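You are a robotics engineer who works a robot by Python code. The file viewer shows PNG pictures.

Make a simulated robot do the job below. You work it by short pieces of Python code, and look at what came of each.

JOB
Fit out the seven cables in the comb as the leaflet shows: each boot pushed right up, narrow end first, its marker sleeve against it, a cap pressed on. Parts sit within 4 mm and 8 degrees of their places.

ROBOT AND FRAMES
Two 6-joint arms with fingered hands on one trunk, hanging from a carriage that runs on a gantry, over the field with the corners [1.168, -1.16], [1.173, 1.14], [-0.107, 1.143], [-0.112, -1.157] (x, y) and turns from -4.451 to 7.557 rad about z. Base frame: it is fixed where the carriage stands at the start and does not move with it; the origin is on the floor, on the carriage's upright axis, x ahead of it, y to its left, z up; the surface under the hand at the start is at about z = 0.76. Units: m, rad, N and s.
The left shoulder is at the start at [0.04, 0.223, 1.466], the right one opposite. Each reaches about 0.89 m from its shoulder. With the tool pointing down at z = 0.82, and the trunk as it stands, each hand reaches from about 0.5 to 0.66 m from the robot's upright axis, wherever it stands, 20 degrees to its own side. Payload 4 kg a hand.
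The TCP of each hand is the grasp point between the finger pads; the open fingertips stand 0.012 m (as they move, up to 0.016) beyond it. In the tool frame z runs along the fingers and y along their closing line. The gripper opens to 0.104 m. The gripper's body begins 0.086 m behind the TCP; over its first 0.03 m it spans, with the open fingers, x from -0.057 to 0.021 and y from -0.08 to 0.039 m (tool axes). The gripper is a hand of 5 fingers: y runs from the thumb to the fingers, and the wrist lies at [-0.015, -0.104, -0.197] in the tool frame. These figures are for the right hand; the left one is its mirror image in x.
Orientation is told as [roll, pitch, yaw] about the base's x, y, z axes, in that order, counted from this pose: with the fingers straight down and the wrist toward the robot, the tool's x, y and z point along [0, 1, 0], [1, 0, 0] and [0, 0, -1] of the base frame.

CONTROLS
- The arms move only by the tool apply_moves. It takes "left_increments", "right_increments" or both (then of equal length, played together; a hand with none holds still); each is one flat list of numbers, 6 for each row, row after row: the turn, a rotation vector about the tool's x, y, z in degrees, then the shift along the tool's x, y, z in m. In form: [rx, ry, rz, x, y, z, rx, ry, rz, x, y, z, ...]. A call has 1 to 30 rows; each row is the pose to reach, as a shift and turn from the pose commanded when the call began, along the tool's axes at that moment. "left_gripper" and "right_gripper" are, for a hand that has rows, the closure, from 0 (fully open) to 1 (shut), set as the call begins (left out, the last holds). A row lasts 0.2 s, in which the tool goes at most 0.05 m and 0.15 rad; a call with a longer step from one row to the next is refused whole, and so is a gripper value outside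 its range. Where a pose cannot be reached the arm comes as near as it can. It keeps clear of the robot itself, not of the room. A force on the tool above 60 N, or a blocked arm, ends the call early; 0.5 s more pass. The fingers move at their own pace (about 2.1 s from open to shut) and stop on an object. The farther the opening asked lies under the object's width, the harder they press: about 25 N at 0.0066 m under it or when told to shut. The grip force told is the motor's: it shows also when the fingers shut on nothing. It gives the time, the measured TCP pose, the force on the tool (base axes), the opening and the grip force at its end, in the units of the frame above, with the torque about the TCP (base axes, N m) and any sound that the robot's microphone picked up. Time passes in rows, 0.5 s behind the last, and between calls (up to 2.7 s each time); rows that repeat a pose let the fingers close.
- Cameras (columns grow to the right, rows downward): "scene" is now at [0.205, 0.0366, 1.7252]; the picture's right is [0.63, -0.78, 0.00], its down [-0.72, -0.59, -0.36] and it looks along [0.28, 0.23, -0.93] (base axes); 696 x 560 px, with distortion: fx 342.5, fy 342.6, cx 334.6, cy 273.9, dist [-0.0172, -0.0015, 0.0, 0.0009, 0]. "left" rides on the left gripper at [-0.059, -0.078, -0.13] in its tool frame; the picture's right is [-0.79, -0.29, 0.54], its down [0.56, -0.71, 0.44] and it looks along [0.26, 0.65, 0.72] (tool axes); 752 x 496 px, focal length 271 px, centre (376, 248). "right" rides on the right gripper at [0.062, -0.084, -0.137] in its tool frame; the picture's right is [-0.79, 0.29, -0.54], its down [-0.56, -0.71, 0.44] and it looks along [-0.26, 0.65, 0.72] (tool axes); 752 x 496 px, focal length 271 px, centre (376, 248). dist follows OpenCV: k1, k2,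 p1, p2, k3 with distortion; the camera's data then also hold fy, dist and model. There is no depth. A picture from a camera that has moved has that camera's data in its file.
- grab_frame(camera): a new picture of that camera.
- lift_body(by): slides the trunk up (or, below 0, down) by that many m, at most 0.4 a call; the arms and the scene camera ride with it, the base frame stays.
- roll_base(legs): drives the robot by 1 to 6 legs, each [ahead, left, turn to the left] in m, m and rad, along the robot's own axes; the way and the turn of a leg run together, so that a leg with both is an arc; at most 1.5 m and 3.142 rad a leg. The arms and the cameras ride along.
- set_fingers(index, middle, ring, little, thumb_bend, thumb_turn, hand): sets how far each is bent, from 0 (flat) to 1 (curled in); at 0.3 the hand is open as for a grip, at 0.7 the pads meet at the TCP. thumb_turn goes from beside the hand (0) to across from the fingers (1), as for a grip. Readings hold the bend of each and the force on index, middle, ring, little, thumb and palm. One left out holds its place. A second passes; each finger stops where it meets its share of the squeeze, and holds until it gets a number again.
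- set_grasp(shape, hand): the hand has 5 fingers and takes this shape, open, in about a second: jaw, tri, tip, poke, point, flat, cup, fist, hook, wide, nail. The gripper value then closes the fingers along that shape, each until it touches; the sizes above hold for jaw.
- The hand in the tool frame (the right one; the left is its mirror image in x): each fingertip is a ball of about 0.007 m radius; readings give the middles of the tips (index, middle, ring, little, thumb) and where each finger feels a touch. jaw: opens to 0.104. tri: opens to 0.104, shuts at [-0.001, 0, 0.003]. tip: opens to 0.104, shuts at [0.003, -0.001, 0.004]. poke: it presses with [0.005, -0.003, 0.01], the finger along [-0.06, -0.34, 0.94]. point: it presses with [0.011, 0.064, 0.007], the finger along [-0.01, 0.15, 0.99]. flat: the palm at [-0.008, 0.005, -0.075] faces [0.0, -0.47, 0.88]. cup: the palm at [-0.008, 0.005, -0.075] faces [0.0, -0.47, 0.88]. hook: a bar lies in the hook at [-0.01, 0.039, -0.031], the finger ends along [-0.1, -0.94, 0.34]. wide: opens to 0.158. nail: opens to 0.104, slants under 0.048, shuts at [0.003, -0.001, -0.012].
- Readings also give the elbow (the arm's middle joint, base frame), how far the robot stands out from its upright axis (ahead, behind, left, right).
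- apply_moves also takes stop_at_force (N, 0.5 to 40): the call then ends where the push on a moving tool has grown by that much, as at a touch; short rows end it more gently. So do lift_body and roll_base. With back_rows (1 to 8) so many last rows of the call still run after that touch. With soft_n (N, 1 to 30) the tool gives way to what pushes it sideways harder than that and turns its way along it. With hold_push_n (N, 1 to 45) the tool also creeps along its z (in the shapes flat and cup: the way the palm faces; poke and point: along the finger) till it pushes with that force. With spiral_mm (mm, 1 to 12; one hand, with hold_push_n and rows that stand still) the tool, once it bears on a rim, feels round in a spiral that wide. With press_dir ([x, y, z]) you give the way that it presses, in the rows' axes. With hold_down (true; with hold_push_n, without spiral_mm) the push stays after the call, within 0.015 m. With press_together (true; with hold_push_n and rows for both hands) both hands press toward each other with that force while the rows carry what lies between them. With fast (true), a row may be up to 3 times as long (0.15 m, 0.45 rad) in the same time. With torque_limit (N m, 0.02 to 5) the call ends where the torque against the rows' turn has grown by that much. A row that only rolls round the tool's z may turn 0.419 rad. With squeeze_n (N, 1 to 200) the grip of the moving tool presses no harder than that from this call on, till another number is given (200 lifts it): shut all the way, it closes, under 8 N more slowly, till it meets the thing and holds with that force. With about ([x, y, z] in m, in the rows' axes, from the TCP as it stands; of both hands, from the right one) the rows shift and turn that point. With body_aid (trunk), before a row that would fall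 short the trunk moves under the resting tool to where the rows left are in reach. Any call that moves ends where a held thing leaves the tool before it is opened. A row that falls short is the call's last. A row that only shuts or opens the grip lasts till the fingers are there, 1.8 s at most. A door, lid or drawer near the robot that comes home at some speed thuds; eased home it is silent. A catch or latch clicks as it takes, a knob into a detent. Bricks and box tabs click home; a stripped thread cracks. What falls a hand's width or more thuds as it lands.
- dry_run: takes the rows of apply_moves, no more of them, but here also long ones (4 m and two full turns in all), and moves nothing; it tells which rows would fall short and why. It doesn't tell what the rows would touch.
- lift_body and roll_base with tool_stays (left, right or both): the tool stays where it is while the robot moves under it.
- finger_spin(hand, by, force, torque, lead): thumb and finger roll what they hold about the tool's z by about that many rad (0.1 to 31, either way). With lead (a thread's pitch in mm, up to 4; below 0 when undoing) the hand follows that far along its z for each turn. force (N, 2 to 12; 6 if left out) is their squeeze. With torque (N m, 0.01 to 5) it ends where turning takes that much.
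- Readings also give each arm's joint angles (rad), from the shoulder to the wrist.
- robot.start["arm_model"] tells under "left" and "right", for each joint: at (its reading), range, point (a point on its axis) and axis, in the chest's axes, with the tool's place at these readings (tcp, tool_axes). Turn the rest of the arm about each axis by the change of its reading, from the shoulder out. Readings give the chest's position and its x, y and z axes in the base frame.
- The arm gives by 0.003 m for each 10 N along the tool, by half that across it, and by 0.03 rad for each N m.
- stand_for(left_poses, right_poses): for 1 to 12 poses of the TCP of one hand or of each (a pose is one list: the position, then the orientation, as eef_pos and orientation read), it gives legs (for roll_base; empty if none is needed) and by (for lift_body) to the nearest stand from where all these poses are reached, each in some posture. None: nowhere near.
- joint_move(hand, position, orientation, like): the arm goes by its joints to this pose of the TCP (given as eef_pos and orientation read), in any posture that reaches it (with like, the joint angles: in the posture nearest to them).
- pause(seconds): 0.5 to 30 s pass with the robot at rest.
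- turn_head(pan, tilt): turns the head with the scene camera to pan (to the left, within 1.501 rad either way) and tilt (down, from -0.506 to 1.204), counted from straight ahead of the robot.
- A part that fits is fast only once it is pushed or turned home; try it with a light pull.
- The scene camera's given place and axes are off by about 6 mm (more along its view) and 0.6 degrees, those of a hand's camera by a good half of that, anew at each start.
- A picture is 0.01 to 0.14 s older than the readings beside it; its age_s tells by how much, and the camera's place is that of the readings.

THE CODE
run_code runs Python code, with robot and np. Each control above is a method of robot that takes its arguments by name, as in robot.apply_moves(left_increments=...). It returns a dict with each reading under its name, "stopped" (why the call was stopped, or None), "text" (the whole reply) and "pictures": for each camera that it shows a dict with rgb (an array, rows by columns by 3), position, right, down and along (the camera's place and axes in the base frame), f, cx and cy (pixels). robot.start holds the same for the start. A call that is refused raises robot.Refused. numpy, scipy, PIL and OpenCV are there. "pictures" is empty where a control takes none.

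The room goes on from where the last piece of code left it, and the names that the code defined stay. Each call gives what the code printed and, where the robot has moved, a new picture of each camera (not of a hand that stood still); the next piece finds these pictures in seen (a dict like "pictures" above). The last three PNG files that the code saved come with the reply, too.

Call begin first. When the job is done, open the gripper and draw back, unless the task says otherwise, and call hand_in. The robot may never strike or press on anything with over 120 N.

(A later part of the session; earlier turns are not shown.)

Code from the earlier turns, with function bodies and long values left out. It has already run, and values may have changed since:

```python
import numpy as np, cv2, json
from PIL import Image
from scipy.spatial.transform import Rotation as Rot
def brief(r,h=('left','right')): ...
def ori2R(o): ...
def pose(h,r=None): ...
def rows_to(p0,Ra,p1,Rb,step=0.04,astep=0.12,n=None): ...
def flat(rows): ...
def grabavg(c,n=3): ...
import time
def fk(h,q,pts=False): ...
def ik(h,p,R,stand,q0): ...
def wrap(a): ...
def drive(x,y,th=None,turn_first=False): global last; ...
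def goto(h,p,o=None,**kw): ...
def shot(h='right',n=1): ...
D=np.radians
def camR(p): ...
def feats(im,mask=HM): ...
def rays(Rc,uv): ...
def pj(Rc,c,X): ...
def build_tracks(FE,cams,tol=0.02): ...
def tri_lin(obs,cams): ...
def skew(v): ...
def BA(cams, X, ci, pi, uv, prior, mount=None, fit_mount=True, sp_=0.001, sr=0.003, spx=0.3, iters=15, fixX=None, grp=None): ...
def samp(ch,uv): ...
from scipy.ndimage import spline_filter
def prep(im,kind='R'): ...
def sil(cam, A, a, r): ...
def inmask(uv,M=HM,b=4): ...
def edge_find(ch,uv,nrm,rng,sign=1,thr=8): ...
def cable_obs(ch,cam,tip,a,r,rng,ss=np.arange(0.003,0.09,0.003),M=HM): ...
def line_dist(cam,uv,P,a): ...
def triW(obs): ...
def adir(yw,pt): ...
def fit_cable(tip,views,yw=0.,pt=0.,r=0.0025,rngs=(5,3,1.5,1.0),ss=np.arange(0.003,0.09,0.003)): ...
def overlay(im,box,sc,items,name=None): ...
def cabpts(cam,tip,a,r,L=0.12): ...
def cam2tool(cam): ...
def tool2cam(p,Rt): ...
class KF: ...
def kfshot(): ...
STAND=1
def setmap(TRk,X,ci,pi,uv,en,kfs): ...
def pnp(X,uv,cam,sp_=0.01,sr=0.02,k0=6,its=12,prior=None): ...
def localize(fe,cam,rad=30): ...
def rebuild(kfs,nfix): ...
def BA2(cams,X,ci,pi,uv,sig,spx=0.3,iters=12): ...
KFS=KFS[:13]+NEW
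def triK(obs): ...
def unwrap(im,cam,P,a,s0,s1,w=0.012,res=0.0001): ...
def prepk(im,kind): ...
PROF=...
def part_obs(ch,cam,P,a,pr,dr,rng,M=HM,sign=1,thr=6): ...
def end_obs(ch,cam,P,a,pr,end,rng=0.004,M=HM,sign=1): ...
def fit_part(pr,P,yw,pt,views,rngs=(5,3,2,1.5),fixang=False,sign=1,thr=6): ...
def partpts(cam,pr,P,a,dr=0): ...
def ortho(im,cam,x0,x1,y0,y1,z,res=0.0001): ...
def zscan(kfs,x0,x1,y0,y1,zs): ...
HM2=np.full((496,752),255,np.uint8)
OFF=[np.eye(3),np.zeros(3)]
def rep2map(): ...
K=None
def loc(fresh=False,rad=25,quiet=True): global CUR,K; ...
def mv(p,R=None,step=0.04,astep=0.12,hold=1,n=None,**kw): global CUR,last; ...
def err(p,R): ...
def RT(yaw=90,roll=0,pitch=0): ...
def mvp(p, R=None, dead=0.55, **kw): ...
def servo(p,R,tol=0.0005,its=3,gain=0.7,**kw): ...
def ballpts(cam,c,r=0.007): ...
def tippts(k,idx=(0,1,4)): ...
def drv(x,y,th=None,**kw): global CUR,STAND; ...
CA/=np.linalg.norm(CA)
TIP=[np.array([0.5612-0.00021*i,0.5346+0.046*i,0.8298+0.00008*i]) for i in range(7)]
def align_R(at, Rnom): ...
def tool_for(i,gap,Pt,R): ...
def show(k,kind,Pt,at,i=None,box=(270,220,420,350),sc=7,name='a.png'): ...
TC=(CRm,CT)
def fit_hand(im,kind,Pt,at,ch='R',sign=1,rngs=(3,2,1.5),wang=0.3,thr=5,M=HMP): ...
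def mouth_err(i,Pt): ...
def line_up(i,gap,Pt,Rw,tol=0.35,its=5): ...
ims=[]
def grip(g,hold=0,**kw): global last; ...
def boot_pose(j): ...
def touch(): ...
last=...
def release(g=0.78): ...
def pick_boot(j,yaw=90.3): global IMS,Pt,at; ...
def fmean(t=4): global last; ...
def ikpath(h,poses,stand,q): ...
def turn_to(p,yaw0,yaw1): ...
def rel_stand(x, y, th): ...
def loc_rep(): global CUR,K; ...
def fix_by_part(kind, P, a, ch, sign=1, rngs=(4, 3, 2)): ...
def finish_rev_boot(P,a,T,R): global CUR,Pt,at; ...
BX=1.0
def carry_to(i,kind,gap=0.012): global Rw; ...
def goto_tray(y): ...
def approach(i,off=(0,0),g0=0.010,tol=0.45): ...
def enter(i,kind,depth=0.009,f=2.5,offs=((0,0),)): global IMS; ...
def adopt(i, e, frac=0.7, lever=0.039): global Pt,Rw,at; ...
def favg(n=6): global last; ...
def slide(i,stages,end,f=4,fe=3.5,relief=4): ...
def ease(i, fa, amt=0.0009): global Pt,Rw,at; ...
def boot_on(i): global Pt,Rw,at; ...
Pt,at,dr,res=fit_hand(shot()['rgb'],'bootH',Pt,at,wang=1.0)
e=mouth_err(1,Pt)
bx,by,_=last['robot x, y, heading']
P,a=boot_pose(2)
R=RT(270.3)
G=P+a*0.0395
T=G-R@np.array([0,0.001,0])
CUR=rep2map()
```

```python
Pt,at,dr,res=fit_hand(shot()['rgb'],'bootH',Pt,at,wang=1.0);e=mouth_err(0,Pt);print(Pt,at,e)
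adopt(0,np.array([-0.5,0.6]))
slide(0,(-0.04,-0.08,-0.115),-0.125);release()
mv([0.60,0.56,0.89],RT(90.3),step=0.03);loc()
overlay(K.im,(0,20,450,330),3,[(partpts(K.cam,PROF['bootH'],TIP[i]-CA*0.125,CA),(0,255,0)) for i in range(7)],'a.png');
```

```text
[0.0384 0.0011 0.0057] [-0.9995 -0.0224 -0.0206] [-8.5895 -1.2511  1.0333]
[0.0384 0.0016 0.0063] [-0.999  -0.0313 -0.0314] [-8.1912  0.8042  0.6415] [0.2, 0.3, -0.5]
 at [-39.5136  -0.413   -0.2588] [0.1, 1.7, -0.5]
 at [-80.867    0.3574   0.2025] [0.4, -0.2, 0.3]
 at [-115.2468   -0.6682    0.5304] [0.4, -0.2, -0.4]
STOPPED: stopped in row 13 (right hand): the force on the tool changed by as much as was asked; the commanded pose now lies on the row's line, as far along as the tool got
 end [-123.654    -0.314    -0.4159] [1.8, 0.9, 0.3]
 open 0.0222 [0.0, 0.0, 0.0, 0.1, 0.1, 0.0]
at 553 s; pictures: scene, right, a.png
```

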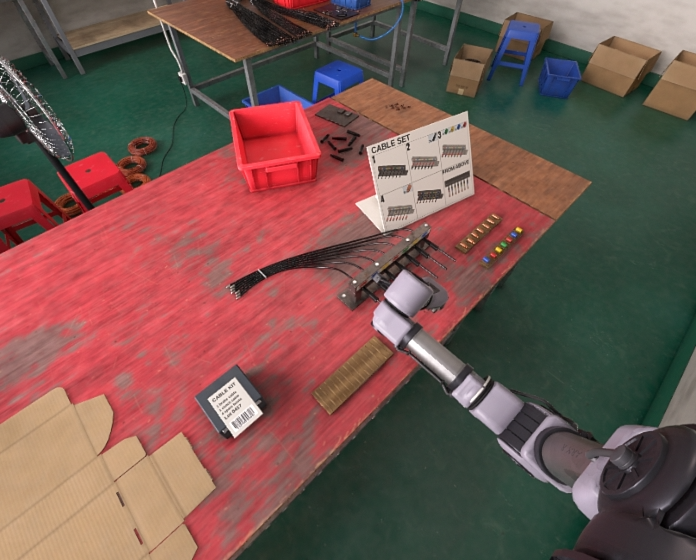

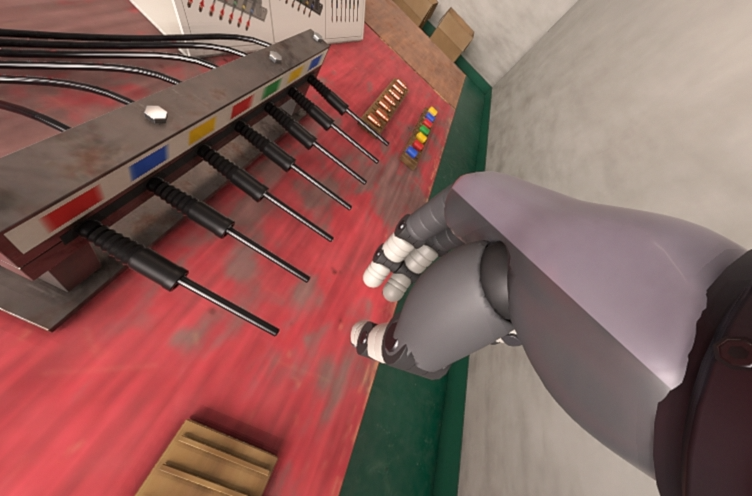

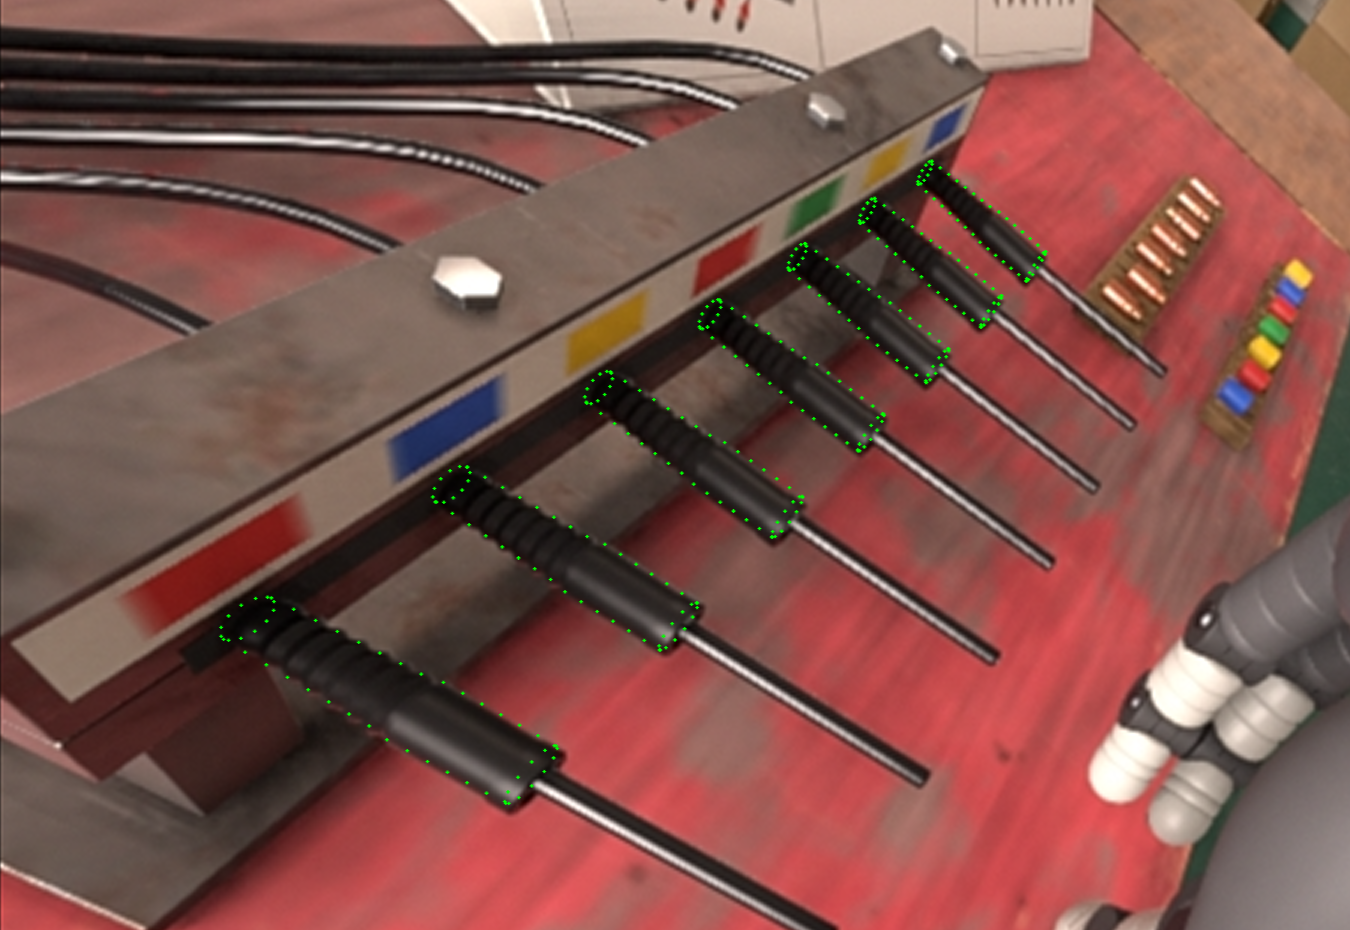

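```python
NEW2=[]
def addview(p_,o_):
    R=ori2R(D(o_))
    rows=rows_to(CUR[0],CUR[1],np.array(p_),R)
    d=robot.dry_run(right_increments=flat(rows))
    if 'every row' not in d['text']: print('skip',p_,o_,d['text'][:150]);return
    mv(p_,R,step=0.03);loc();print(p_,K.n,np.round(K.sd[3:].max()*1e3,2),(CUR[0]-K.rep[0])*1e3)
    if K.n<40: K.cam=tool2cam(K.rep[0]+[0.0008,0,0],K.rep[1])
    NEW2.append(K)
mv([0.60,0.53,0.91],RT(90.3));drv(BX,0.36);loc()
for p_,o_ in [([0.60,0.82,0.88],[0,0,90]),([0.58,0.88,0.88],[0,0,90]),([0.63,0.88,0.85],[0,0,90]),([0.62,0.84,0.91],[0,0,100])]: addview(p_,o_)
drv(BX,0.52);loc()
for p_,o_ in [([0.63,0.94,0.83],[0,0,90]),([0.56,0.95,0.83],[0,0,90]),([0.56,1.01,0.83],[0,0,90]),([0.64,1.0,0.83],[0,0,90]),([0.66,1.02,0.85],[0,0,125]),([0.57,1.02,0.85],[0,0,125]),([0.60,0.98,0.89],[0,0,80])]: addview(p_,o_)
drv(BX,0.66);loc()
for p_,o_ in [([0.64,1.07,0.83],[0,0,90]),([0.56,1.07,0.83],[0,0,90]),([0.56,1.13,0.83],[0,0,90]),([0.64,1.13,0.83],[0,0,90]),([0.66,1.14,0.85],[0,0,125]),([0.57,1.14,0.85],[0,0,125]),([0.62,1.17,0.86],[0,0,100])]: addview(p_,o_)
ims=[k.im for k in NEW2[4:16]]
while len(ims)<12: ims.append(ims[0]*0)
Image.fromarray(np.vstack([np.hstack(ims[i:i+3]) for i in range(0,12,3)])).resize((1692,1488)).save('a.png')
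```

```text
[0.6, 0.82, 0.88] 149 0.19 [-2.6743  0.195   1.3121]
[0.58, 0.88, 0.88] 113 0.31 [-2.3144 -0.1628  1.0112]
Traceback (most recent call last):
  File "code61", line 12, in <module>
    for p_,o_ in [([0.60,0.82,0.88],[0,0,90]),([0.58,0.88,0.88],[0,0,90]),([0.63,0.88,0.85],[0,0,90]),([0.62,0.84,0.91],[0,0,100])]: addview(p_,o_)
                                                                                                                                     ~~~~~~~^^^^^^^
  File "code61", line 8, in addview
    mv(p_,R,step=0.03);loc();print(p_,K.n,np.round(K.sd[3:].max()*1e3,2),(CUR[0]-K.rep[0])*1e3)
                       ~~~^^
  File "code27", line 13, in loc
    k.cam,n,sd=localize(k.fe,tool2cam(*g),rad);k.n=n;k.sd=sd
               ~~~~~~~~^^^^^^^^^^^^^^^^^^^^^^^
  File "code22", line 33, in localize
    best=S.argmax(0);sc=S.max(0);ks=np.where(sc>th)[0]
ValueError: attempt to get argmax of an empty sequence
at 559 s; pictures: scene, right, left
```

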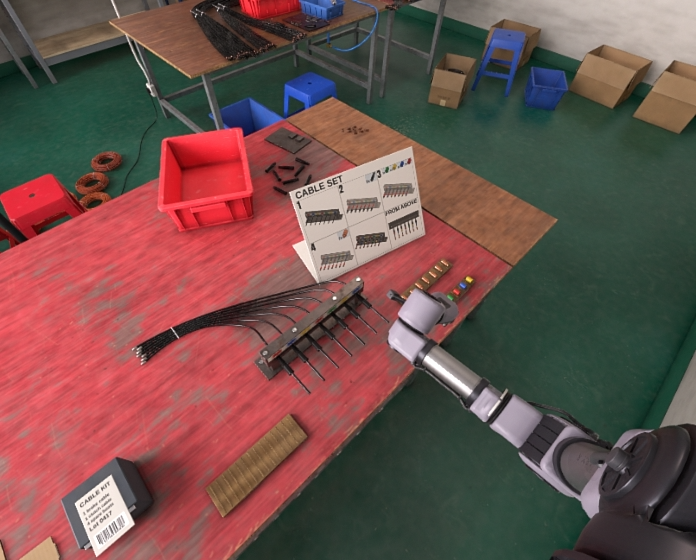

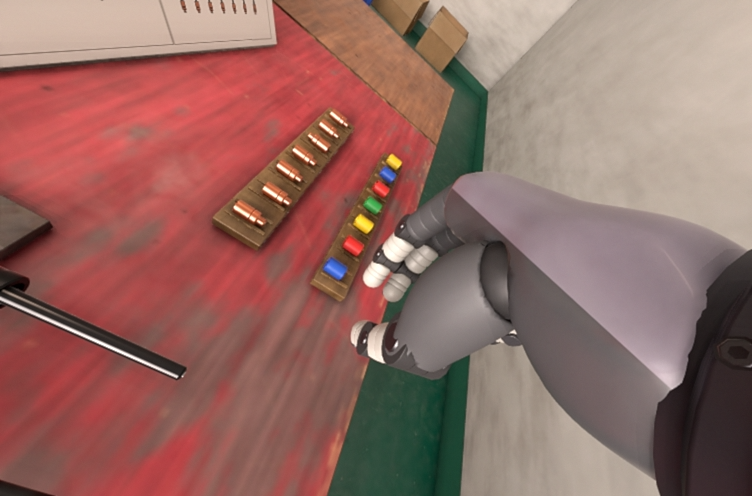

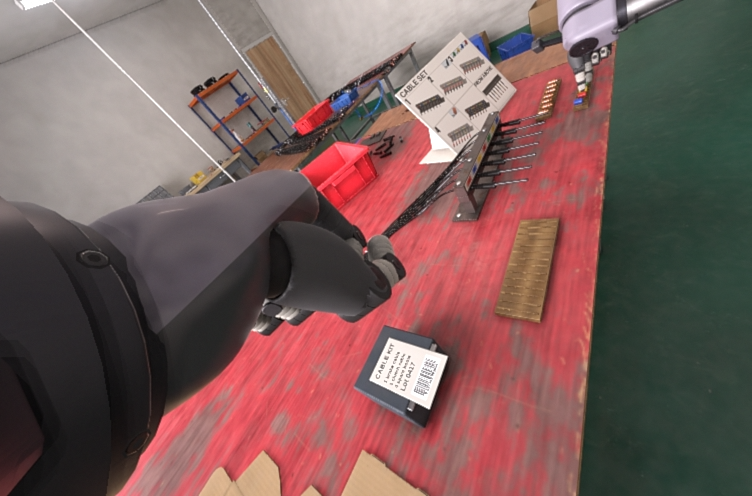

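```python
OFF[0]=np.eye(3);OFF[1]=np.array([-0.002,0,0.0008])
def addview(p_,o_):
    global CUR
    R=ori2R(D(o_))
    rows=rows_to(CUR[0],CUR[1],np.array(p_),R)
    d=robot.dry_run(right_increments=flat(rows))
    if 'every row' not in d['text']: print('skip',p_,o_,d['text'][:150]);return
    mv(p_,R,step=0.03);loc_rep();K.fe=feats(K.im,HM2);K.stand=STAND;NEW2.append(K)
CUR=rep2map()
for p_,o_ in [([0.63,0.88,0.85],[0,0,90]),([0.62,0.84,0.91],[0,0,100]),([0.60,0.77,0.87],[0,0,90]),([0.54,0.80,0.88],[0,0,90]),([0.60,0.84,0.91],[0,0,90])]: addview(p_,o_)
drv(BX,0.52)
for p_,o_ in [([0.63,0.94,0.83],[0,0,90]),([0.56,0.95,0.83],[0,0,90]),([0.56,1.01,0.83],[0,0,90]),([0.64,1.0,0.83],[0,0,90]),([0.66,1.02,0.85],[0,0,125]),([0.57,1.02,0.85],[0,0,125]),([0.60,0.98,0.89],[0,0,80])]: addview(p_,o_)
drv(BX,0.66)
for p_,o_ in [([0.64,1.07,0.83],[0,0,90]),([0.56,1.07,0.83],[0,0,90]),([0.56,1.13,0.83],[0,0,90]),([0.64,1.13,0.83],[0,0,90]),([0.66,1.14,0.85],[0,0,125]),([0.57,1.14,0.85],[0,0,125]),([0.62,1.17,0.86],[0,0,100])]: addview(p_,o_)
ims=[k.im for k in NEW2[7:19]]
while len(ims)<12: ims.append(ims[0]*0)
Image.fromarray(np.vstack([np.hstack(ims[i:i+3]) for i in range(0,12,3)])).resize((1692,1488)).save('a.png')
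```

```text
at 588 s; pictures: scene, right, left, a.png
```

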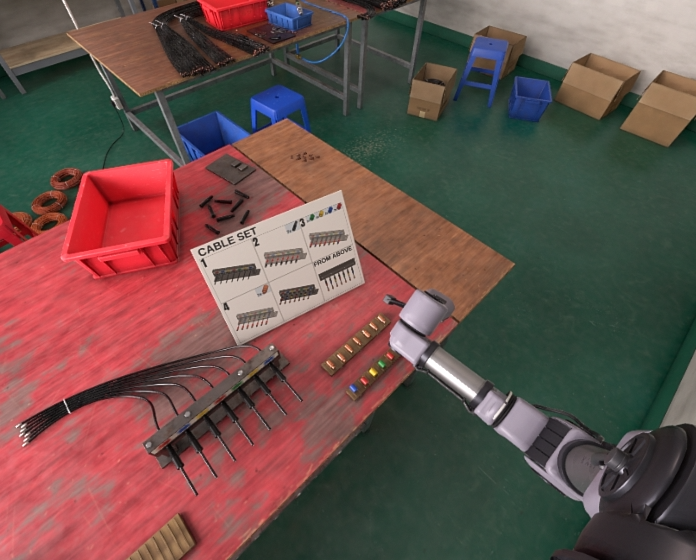

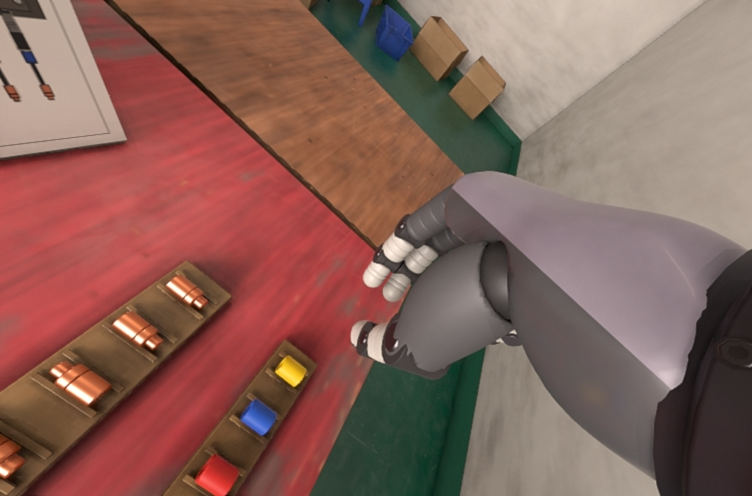

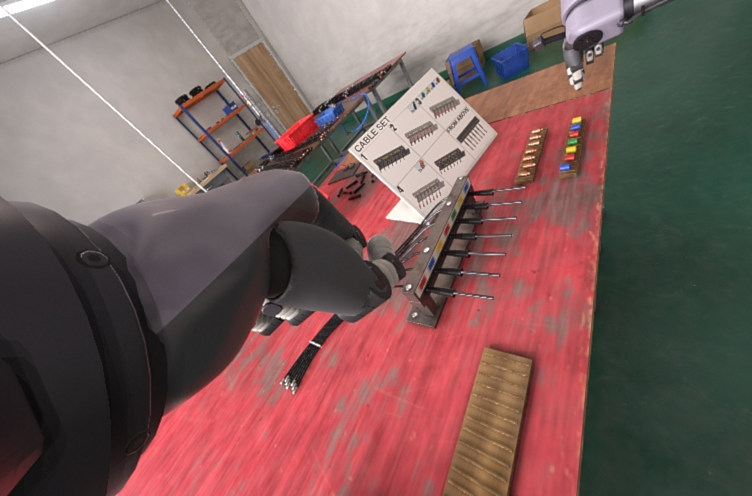

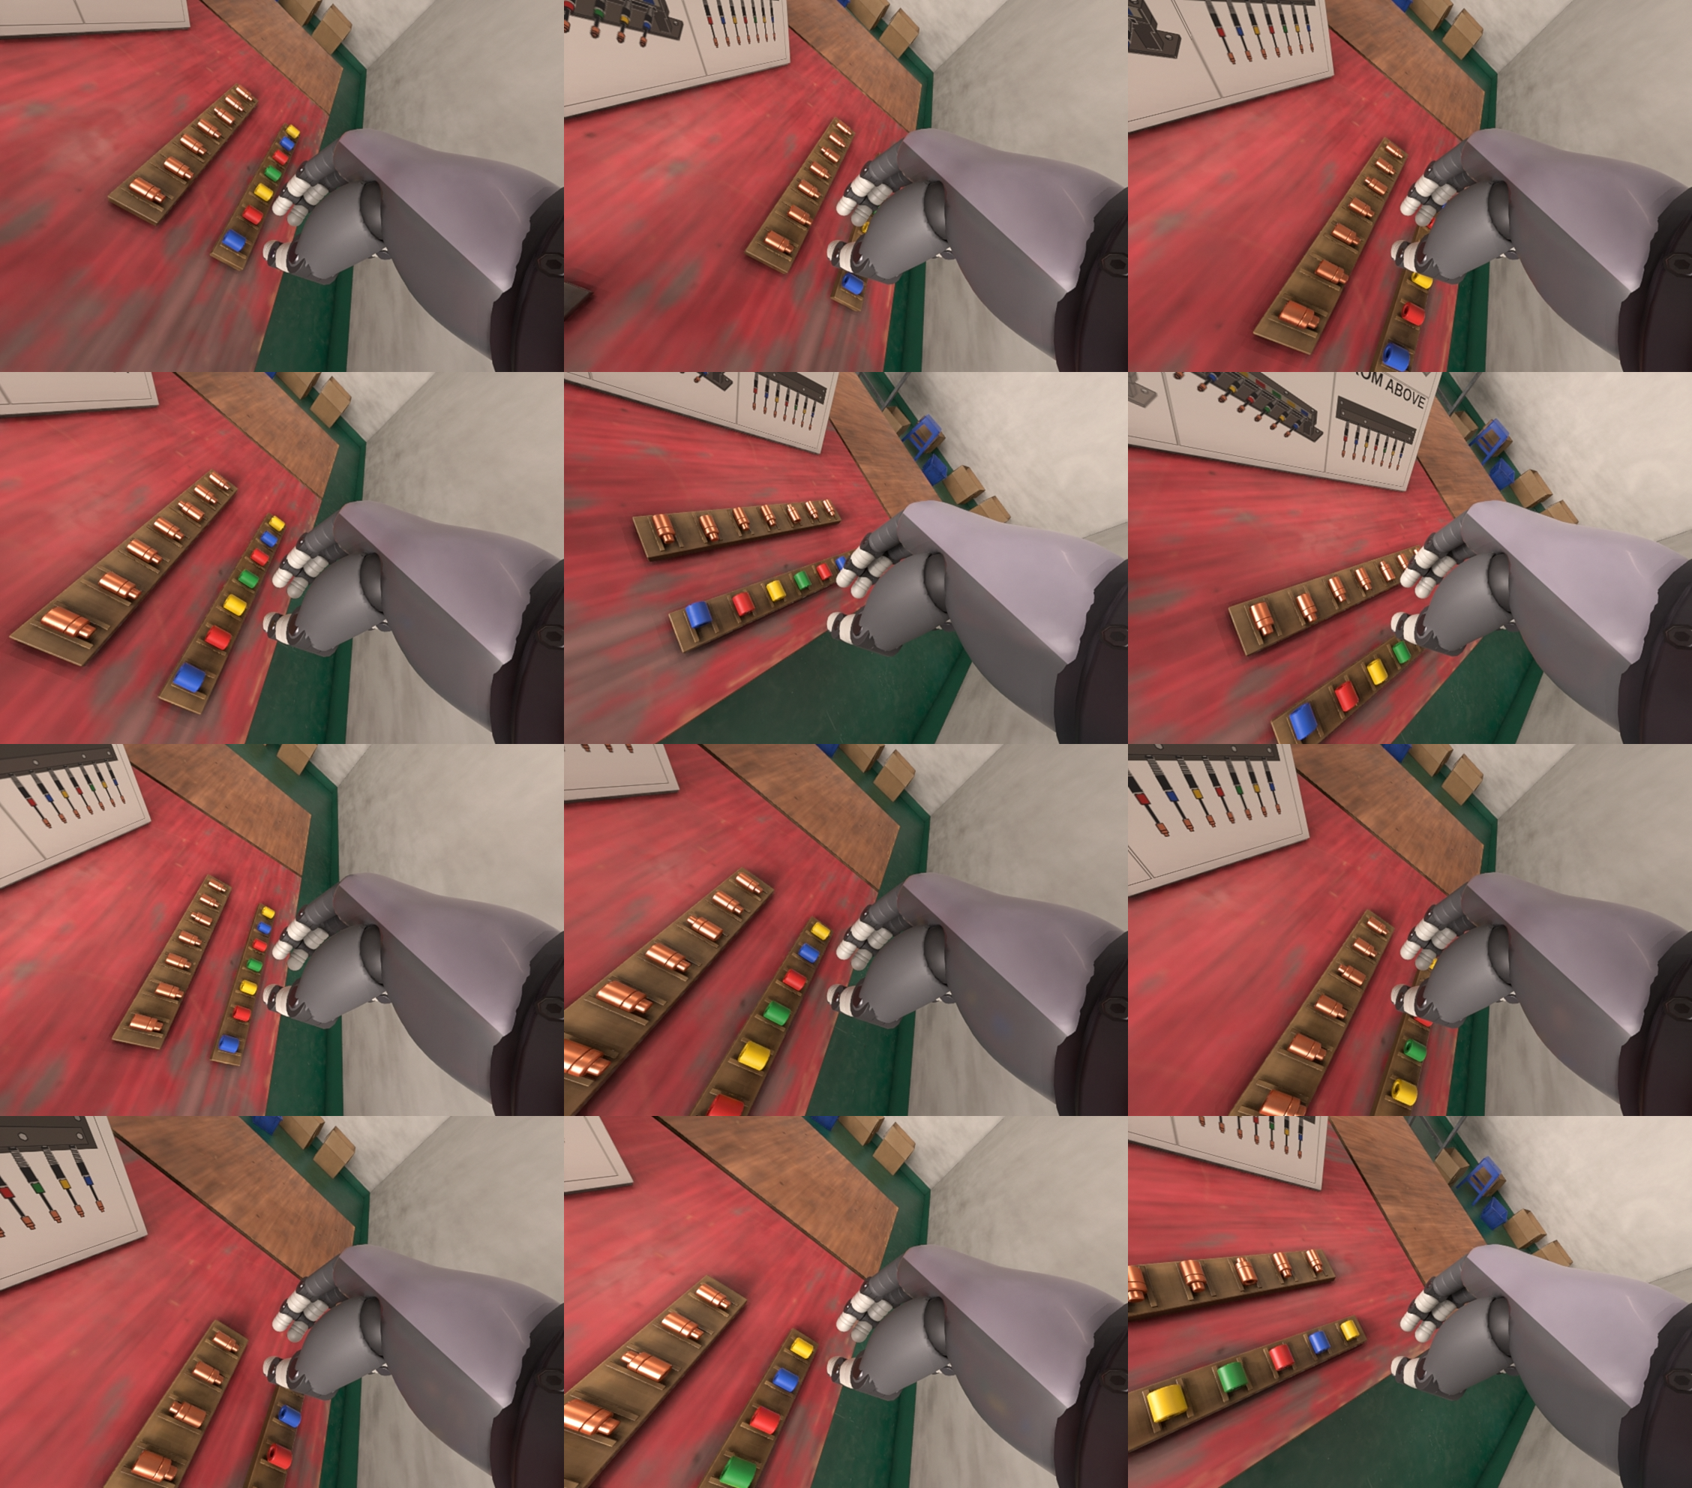

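```python
nf=len(KFS);KFS=KFS+NEW2
t=time.time();X3=rebuild(KFS,nf);print(time.time()-t)
for k in NEW2:
    p_,R_=cam2tool(k.cam);k.tool=(p_,R_);print(k.stand,(p_-k.rep[0])*1e3,np.degrees(Rot.from_matrix(R_@k.rep[1].T).as_rotvec()))
for lo,hi in((0.5,0.7),(0.7,0.9),(0.9,1.1),(1.1,1.3)):
    s_=(X3[:,1]>lo)&(X3[:,1]<hi)&(abs(X3[:,2]-0.76)<0.004);print(lo,s_.sum(),np.median(X3[s_,2]))
```

```text
2633 0.2178999283495546 [432 340 262 229 294 296 377 208 302 269 327 331 308 367 364 309 372 313 271 288 223 193 142 146 190 165 278 417 406 288 394 317 320 501 262 297 295 322 143
 169 398 276 261 245 263 142 163 255]
56.2097601890564
15 [-2.642   0.116   1.3144] [-0.044   0.0282  0.119 ]
15 [-2.1445 -0.221   0.6065] [-0.1246  0.0304  0.1227]
15 [-1.5741  0.2882  0.3301] [0.0338 0.0091 0.0818]
15 [-1.6242  0.3779  0.6692] [-0.0352 -0.0281 -0.0324]
15 [-0.2947  0.5072 -0.2251] [-0.0505  0.0006  0.0834]
15 [-1.1294 -0.3681  0.5205] [-0.0823  0.0661  0.1603]
15 [-1.858   0.7197  0.1141] [-0.0991  0.0439  0.0587]
16 [-2.8957  1.4344  1.5205] [-0.0684  0.0704  0.1562]
16 [-2.141   0.4046  1.3885] [-0.0568 -0.0199  0.1479]
16 [-2.2787 -1.0719  0.8962] [0.0468 0.0566 0.1448]
16 [-2.862  -0.6593  0.4717] [-0.0513  0.0811  0.1635]
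16 [-2.3531  1.7766  1.8513] [0.1266 0.0593 0.0906]
16 [-2.8385  1.7795  1.5702] [ 0.148  -0.0895 -0.0536]
16 [-2.1148  0.4347  1.3615] [ 0.0739 -0.0654  0.048 ]
17 [-2.8389  0.4898  0.8903] [0.0146 0.0462 0.0637]
17 [-3.497   0.9841  1.523 ] [ 0.0517 -0.0487 -0.0334]
17 [-3.3196 -1.338   2.3201] [-0.0474 -0.0472 -0.0268]
17 [-3.2739 -0.27    1.184 ] [-0.0078  0.0567  0.0732]
17 [-2.008   1.205   1.0487] [-0.0263 -0.0776  0.1402]
17 [-2.8966  0.2693  1.5252] [ 0.0424 -0.1065  0.0973]
17 [-3.6884  1.1561  1.8255] [-0.0593  0.0783  0.0126]
0.5 189 0.7598192738389915
0.7 160 0.7603570496423511
0.9 188 0.7611946019649387
1.1 252 0.7615535034407623
at 588 s; pictures: none, as the robot has not moved
```

```python
k4=4/3
def m2p(idx,x,y): return NEW2[7+idx],((x-564*(idx%3))*k4,(y-372*(idx//3))*k4)
S0,e=triK([m2p(0,233,241),m2p(3,188,678),m2p(4,697,615),m2p(6,229,1044),m2p(2,1397,355)]);print(S0,e)
S6,e=triK([m2p(10,801,1347),m2p(11,1349,1330),m2p(7,820,930),m2p(3,277,523)]);print(S6,e)
C0,e=triK([m2p(0,144,190),m2p(3,66,622),m2p(4,664,526),m2p(2,1296,316),m2p(5,1260,617)]);print(C0,e)
C6,e=triK([m2p(10,712,1296),m2p(11,1314,1260),m2p(9,223,1340),m2p(7,748,883)]);print(C6,e)
def strip(kfs,P,s0,s1):
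    ims=[]
    for k in kfs:
        u=unwrap(k.im,k.cam,P,CA,s0,s1,w=0.011).copy()
        for x in range(0,u.shape[1],50): u[:8 if x%100 else 16,x]=(0,255,0)
        for y in range(10,221,50): u[y,:10]=(0,255,0)
        ims.append(u[:,:400])
    return np.hstack(ims)
Image.fromarray(np.vstack([strip([NEW2[j] for j in(7,9,10,11)],S0,-0.02,0.0205),strip([NEW2[j] for j in(7,9,10,12)],C0,-0.02,0.0205),strip([NEW2[j] for j in(14,17,18,20)],S6,-0.02,0.0205),strip([NEW2[j] for j in(16,17,19,20)],C6,-0.02,0.0205)])).save('a.png')
```

```text
[0.6093 0.9331 0.7768] [array([ 0.8, -0.5]), array([ 1.5, -0.5]), array([ 1.2, -0.5]), array([-0.7,  0. ]), array([-1.5,  2.8])]
[0.6131 1.1324 0.7786] [array([0.7, 0.4]), array([ 0.4, -1. ]), array([0.2, 0.5]), array([-0.6,  0.1])]
[0.5216 0.9325 0.7767] [array([ 1.1, -0.3]), array([-0.4,  0.7]), array([-2.1,  0.5]), array([ 0.3, -1. ]), array([ 0.8, -1.1])]
[0.5203 1.1322 0.7747] [array([-0.1, -0.5]), array([0.3, 0.3]), array([0.6, 0.3]), array([-0.8, -0. ])]
at 588 s; pictures: a.png
```

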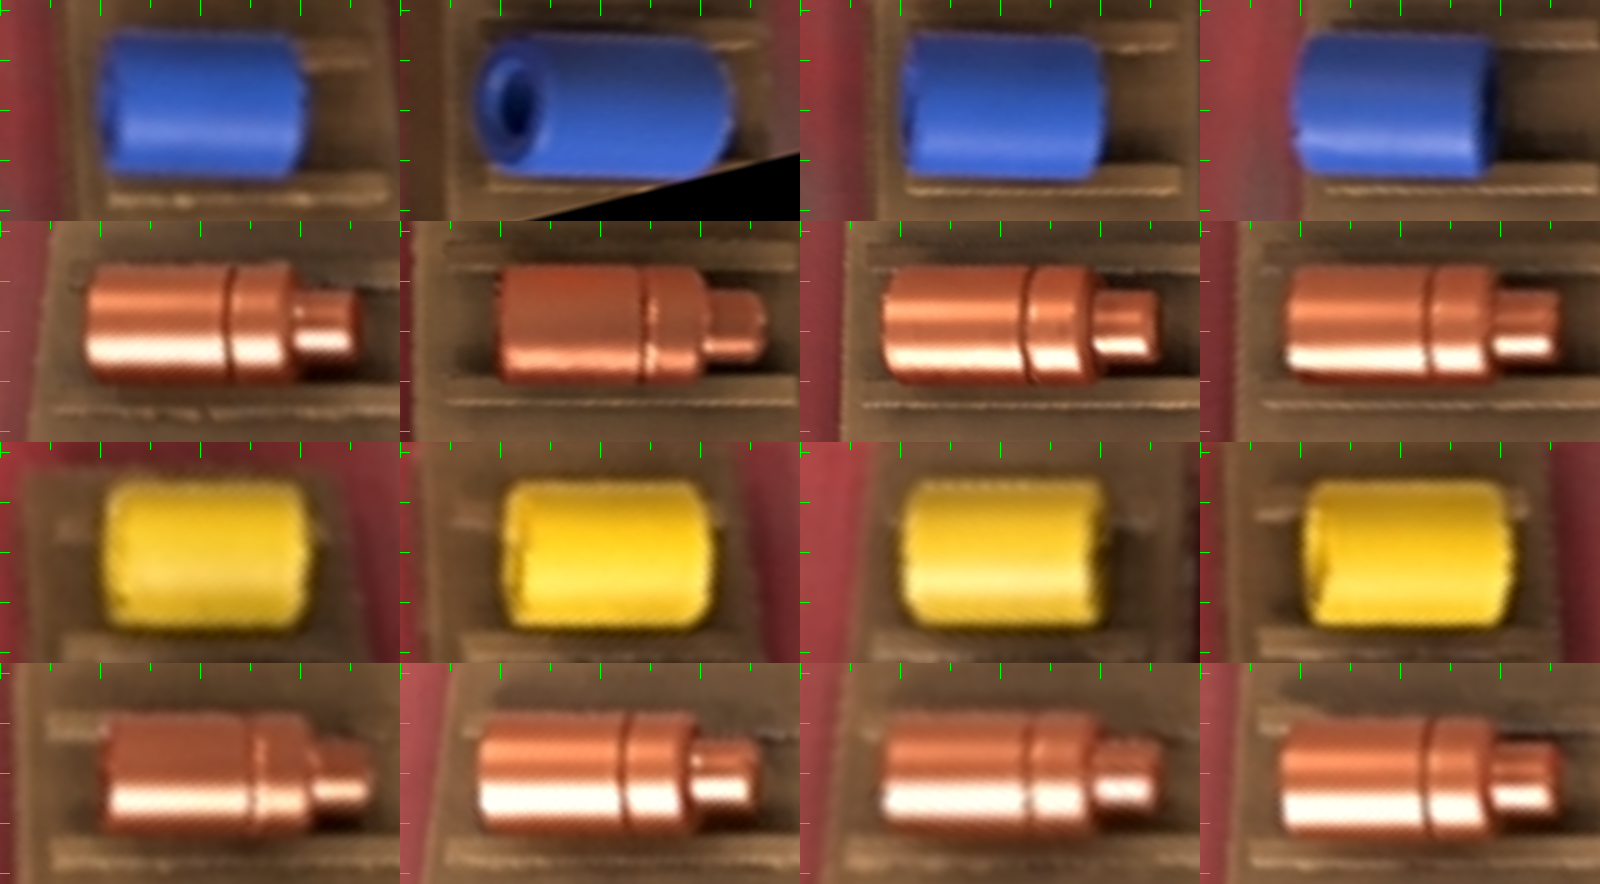

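```python
_pk=prepk
def prepk(im,kind):
    f=im.astype(np.float32);R,G,B=f[...,0],f[...,1],f[...,2]
    if kind=='blue': ch=R-B
    elif kind=='green': ch=R-G
    elif kind=='yellow': ch=B-G
    elif kind=='red': ch=2*G-R
    elif kind=='cap': ch=-R
    else: return _pk(im,kind)
    return spline_filter(ch,3)
PROF['sl']=dict(L=0.019,s=np.arange(0.002,0.0171,0.001),r=lambda s:0*s+0.00715,re=(0.0068,0.0068))
PROF['cap']=dict(L=0.027,s=np.arange(0.002,0.0185,0.001),r=lambda s:np.where(s<0.0205,0.00585,0.0035),re=(0.0055,0.0033))
SC=['blue','red','yellow','green','red','blue','yellow']
def near_views(P,kind,kfs,dmax=0.27):
    return [(prepk(k.im,kind),k.cam) for k in kfs if np.linalg.norm(k.cam[1]-P)<dmax and inmask(pj(*k.cam,P),HM2,12)[0] and pj(*k.cam,P)[0,0]<335+0]
SLV=[];CAPS=[]
_po=part_obs
for j in range(7):
    c=S0+(S6-S0)*j/6;V_=near_views(c,SC[j],NEW2)
    o=fit_part(PROF['sl'],c-CA*0.0095,0.0046,0,V_,rngs=(4,3,2),fixang=False);SLV.append(o)
    print(SC[j],len(V_),o['P'],o['a'],np.round([o['dr']*1e3,o['res'],o['n'],o['dL']*1e3],2))
for j in range(7):
    c=C0+(C6-C0)*j/6;c[2]=0.777;V_=near_views(c,'cap',NEW2);rev=j==4
    o=fit_part(PROF['cap'],c+CA*(0.015 if rev else -0.011),0.0046+np.pi*rev,0,V_,rngs=(4,3,2));CAPS.append(o)
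    print('cap',len(V_),o['P'],o['a'],np.round([o['dr']*1e3,o['res'],o['n'],o['dL']*1e3],2))
ims=[]
for k,box in((NEW2[10],(40,110,400,470)),(NEW2[17],(40,136,400,496))):
    ims.append(overlay(k.im,box,2.5,[(partpts(k.cam,PROF['sl'],o['P'],o['a']),(255,255,255)) for o in SLV]+[(partpts(k.cam,PROF['cap'],o['P'],o['a']),(0,255,0)) for o in CAPS]))
Image.fromarray(np.hstack(ims)).save('a.png')
```

```text
blue 6 [0.5995 0.9337 0.7773] [ 0.9996 -0.025   0.0131] [ -0.1    0.09 194.    -0.93]
red 5 [0.6052 0.967  0.7768] [ 1.     -0.0021 -0.0039] [ -0.06   0.09 162.    -1.05]
yellow 5 [0.6045 1.0004 0.7773] [1.     0.0037 0.0035] [ -0.1    0.09 136.    -1.8 ]
green 5 [0.6045 1.0332 0.7776] [0.9999 0.0109 0.0001] [ -0.23   0.11 156.    -1.5 ]
red 5 [0.6048 1.0663 0.7762] [ 0.9987 -0.0146  0.0498] [ -0.17   0.2  158.    -0.6 ]
blue 5 [0.6044 1.0993 0.7776] [1.     0.0051 0.0067] [ -0.01   0.09 152.    -0.95]
yellow 3 [0.6041 1.1325 0.7777] [ 0.9995 -0.0098  0.0301] [-0.11  0.08 98.   -0.7 ]
cap 8 [0.511  0.9338 0.7778] [ 0.9996 -0.006   0.0275] [ -0.72   0.17 274.    -2.15]
cap 8 [0.5067 0.9679 0.7767] [ 0.9967 -0.0136  0.0798] [ -0.72   0.25 232.     1.95]
cap 10 [0.5106 1.0005 0.7785] [ 1.      0.0024 -0.0039] [ -0.79   0.21 342.    -2.2 ]
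cap 10 [0.5105 1.0326 0.7784] [ 0.9998 -0.0058  0.0171] [ -0.72   0.3  335.    -2.13]
cap 9 [0.5373 1.0665 0.7787] [-1.     -0.0049 -0.    ] [ -0.68   0.33 308.    -2.9 ]
cap 8 [0.5102 1.0983 0.7789] [ 1.      0.0015 -0.0093] [ -0.69   0.27 274.    -2.15]
cap 7 [0.51   1.1311 0.7792] [ 1.      0.0036 -0.0032] [ -0.74   0.18 240.    -2.4 ]
at 588 s; pictures: a.png
```

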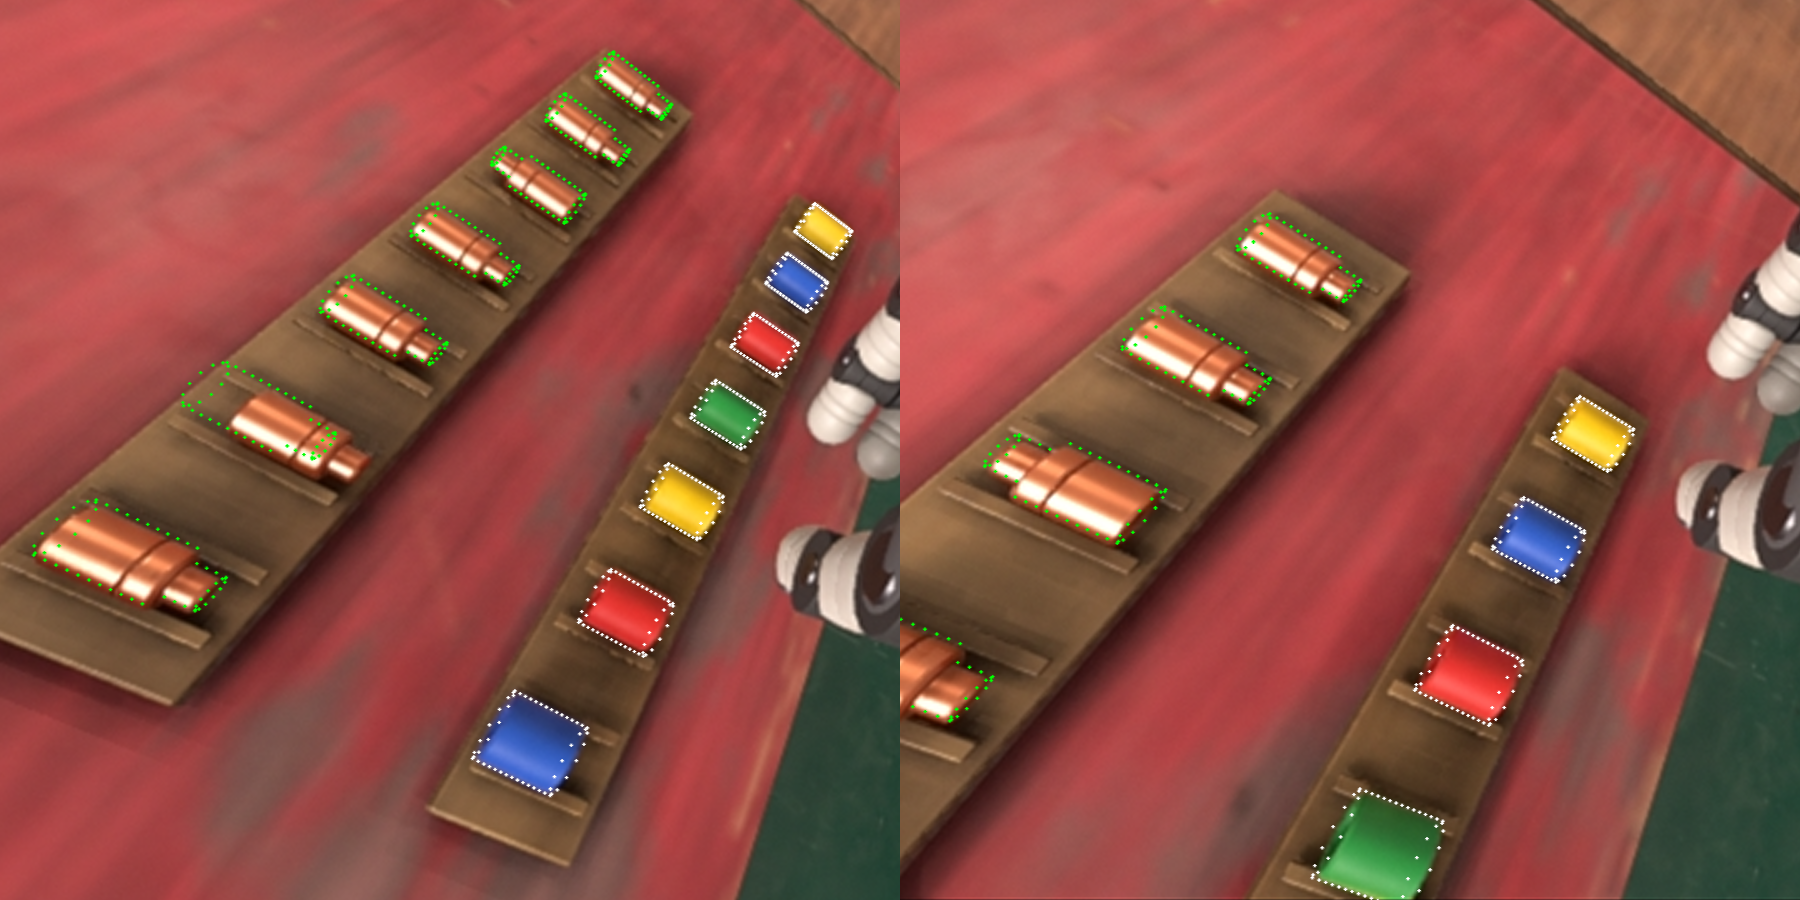

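```python
PROF['sl']=dict(L=0.018,s=np.arange(0.002,0.0161,0.001),r=lambda s:0*s+0.007,re=(0.0068,0.0068))
def sleeve_pose(j): return np.array([SLV[j]['P'][0]+0.0005,0.9338+0.0331*j,0.7773+0.00007*j]),CA.copy()
PC=np.array([0.004,0.0005,0]);YW=75.3
BOXH=(310,255,420,365)
def pick_small(kind,P,a,sg,zt,yaw=YW,g=0.81,sq=8,zmax=0.002):
    global Pt,at
    R=RT(yaw);G=P+a*sg;T=G-R@PC;T[2]=zt
    mv([T[0],T[1],0.822],R,step=0.03,right_gripper=g);loc()
    e=servo([T[0],T[1],zt+0.011],R,step=0.01,tol=0.0007);print('above',e,last['right_gripper_width'],K.n)
    i0=overlay(K.im,BOXH,5,[(partpts(K.cam,PROF[kind],P,a),(0,255,0))])
    mvp(T-[0,0,0.0015],R,step=0.0012,stop_at_force=2.2);loc();print('down',err(T,R)[0],last['right_finger forces'],touch())
    i1=overlay(K.im,BOXH,5,[(partpts(K.cam,PROF[kind],P,a),(0,255,0))])
    if CUR[0][2]>T[2]+zmax:
        Image.fromarray(np.hstack([i0,i1])).save('b.png');raise Exception('too high')
    Pt=CUR[1].T@(P-CUR[0]);at=CUR[1].T@a
    grip(1.0,hold=4,squeeze_n=sq)
    mv(CUR[0]+[0,0,0.012],step=0.004,hold=2);brief(last,'right');loc();print(Pt,at,touch())
    Image.fromarray(np.hstack([i0,i1,show(K,kind,Pt,at,box=BOXH,sc=5,name=None)])).save('b.png')
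    assert last['right_gripper_width']>0.004
last=robot.set_grasp(shape='tip',hand='right');loc();print(K.n,CUR[0])
P,a=sleeve_pose(6);pick_small('sl',P,a,0.0100,0.7830);print(last['right_joint angles'])
```

```text
209 [0.6185 1.17   0.8604]
above (array([ 0.1575,  0.1609, -0.1202]), array([-0.053 , -0.0381, -0.1713])) 0.0202 120
STOPPED: stopped in row 11 (right hand): the force on the tool changed by as much as was asked; the commanded pose now lies on the row's line, as far along as the tool got
down [-0.2013 -0.0999  0.9018] [0.0, 0.0, 0.0, 0.0, 0.8, 0.0] [None, None, None, None, [0.0035, -0.0215, 0.0125]]
t=598.1 stopped=None base=[1.0004, 0.6635, -3.135] chestz=1.3749
 right: pos=[0.6219, 1.1316, 0.7932] ori=[-0.003, -0.001, 1.31] F=[0.4, 0.5, -0.2] M=[0.01, -0.03, 0.0] w=0.0102 g=8.1 ff=[6.8, 0.1, 0.0, 0.0, 7.0, 0.1]
[ 0.0135 -0.002   0.0062] [-0.9653  0.2613  0.0009] [[0.0046, 0.0058, 0.0055], None, None, None, [0.0012, -0.0067, 0.0031]]
[0.037, 0.213, 0.0, 1.346, -0.41, -1.559, 1.857]
at 598 s; pictures: scene, right, b.png
```

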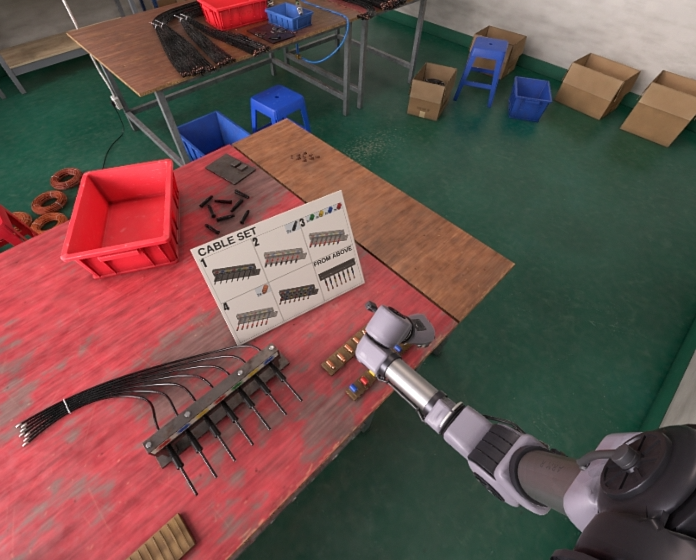

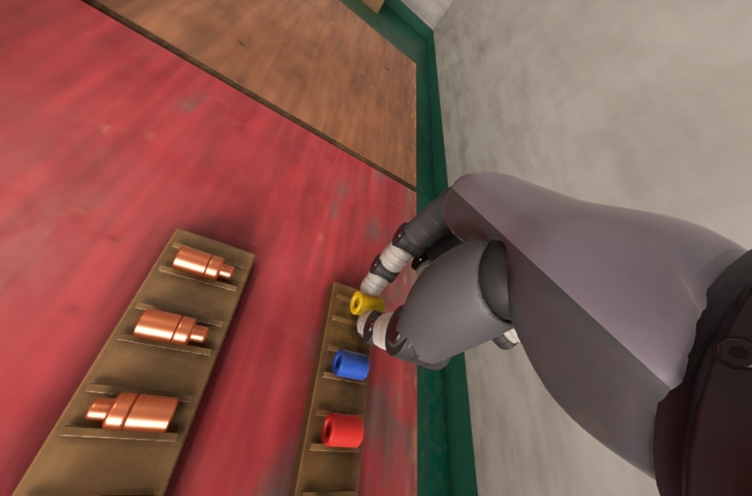

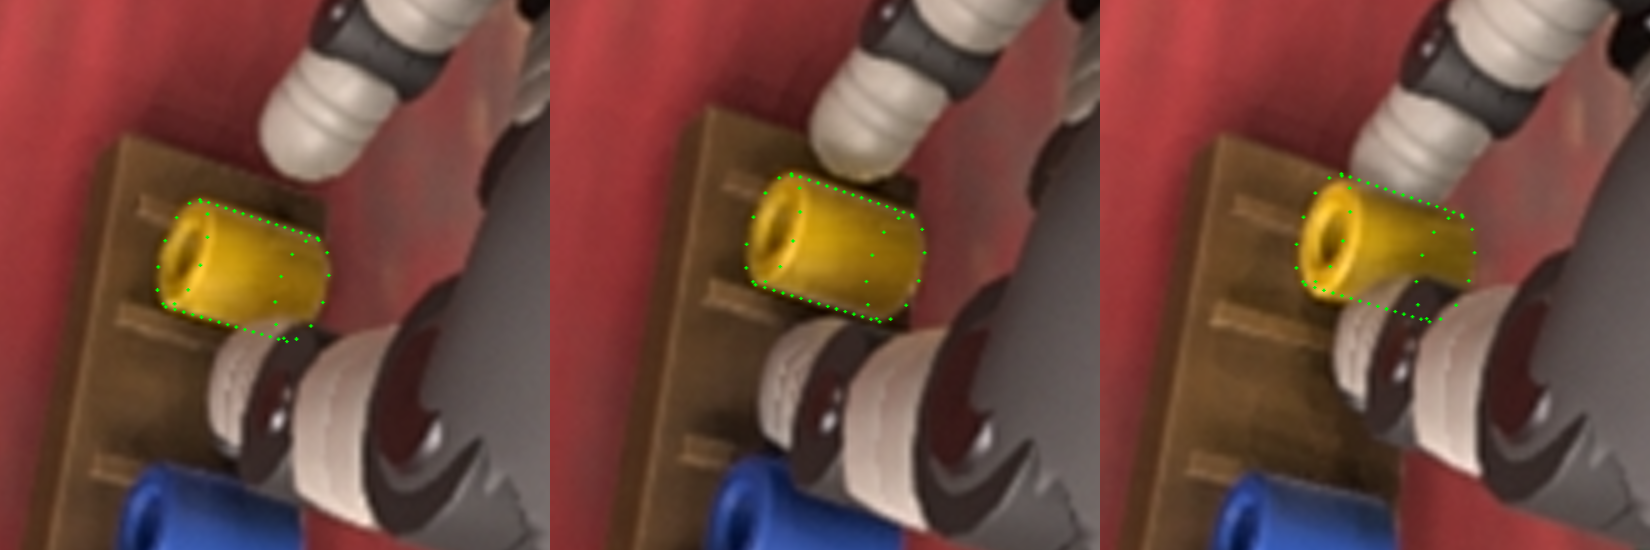

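```python
im=shot(n=4)['rgb']
def ring(P,a,r,n=24):
    e1=np.cross([0,0,1.],a);e1/=np.linalg.norm(e1);e2=np.cross(a,e1);t=np.linspace(0,2*np.pi,n,endpoint=False)
    return P+r*(np.outer(np.cos(t),e1)+np.outer(np.sin(t),e2))
def showh(im,kind,Pt,at,box=(340,280,395,325),sc=14,rb=0.0037):
    return overlay(im,box,sc,[(partpts(TC,PROF[kind],Pt,at),(0,255,0)),(pj(*TC,ring(Pt,at,rb,12)),(0,255,255))])
Image.fromarray(np.hstack([overlay(im,(340,280,395,325),14,[]),showh(im,'sl',Pt,at)])).save('a.png')
print(last['right_fingertips'],touch())
```

```text
[[0.0055, 0.0097, 0.0046], [-0.0098, -0.002, -0.0589], [-0.0273, -0.0034, -0.0665], [-0.0431, -0.0064, -0.0706], [-0.0008, -0.0119, 0.0011]] [[0.0046, 0.0058, 0.0055], None, None, None, [0.0012, -0.0067, 0.0031]]
at 598 s; pictures: a.png
```

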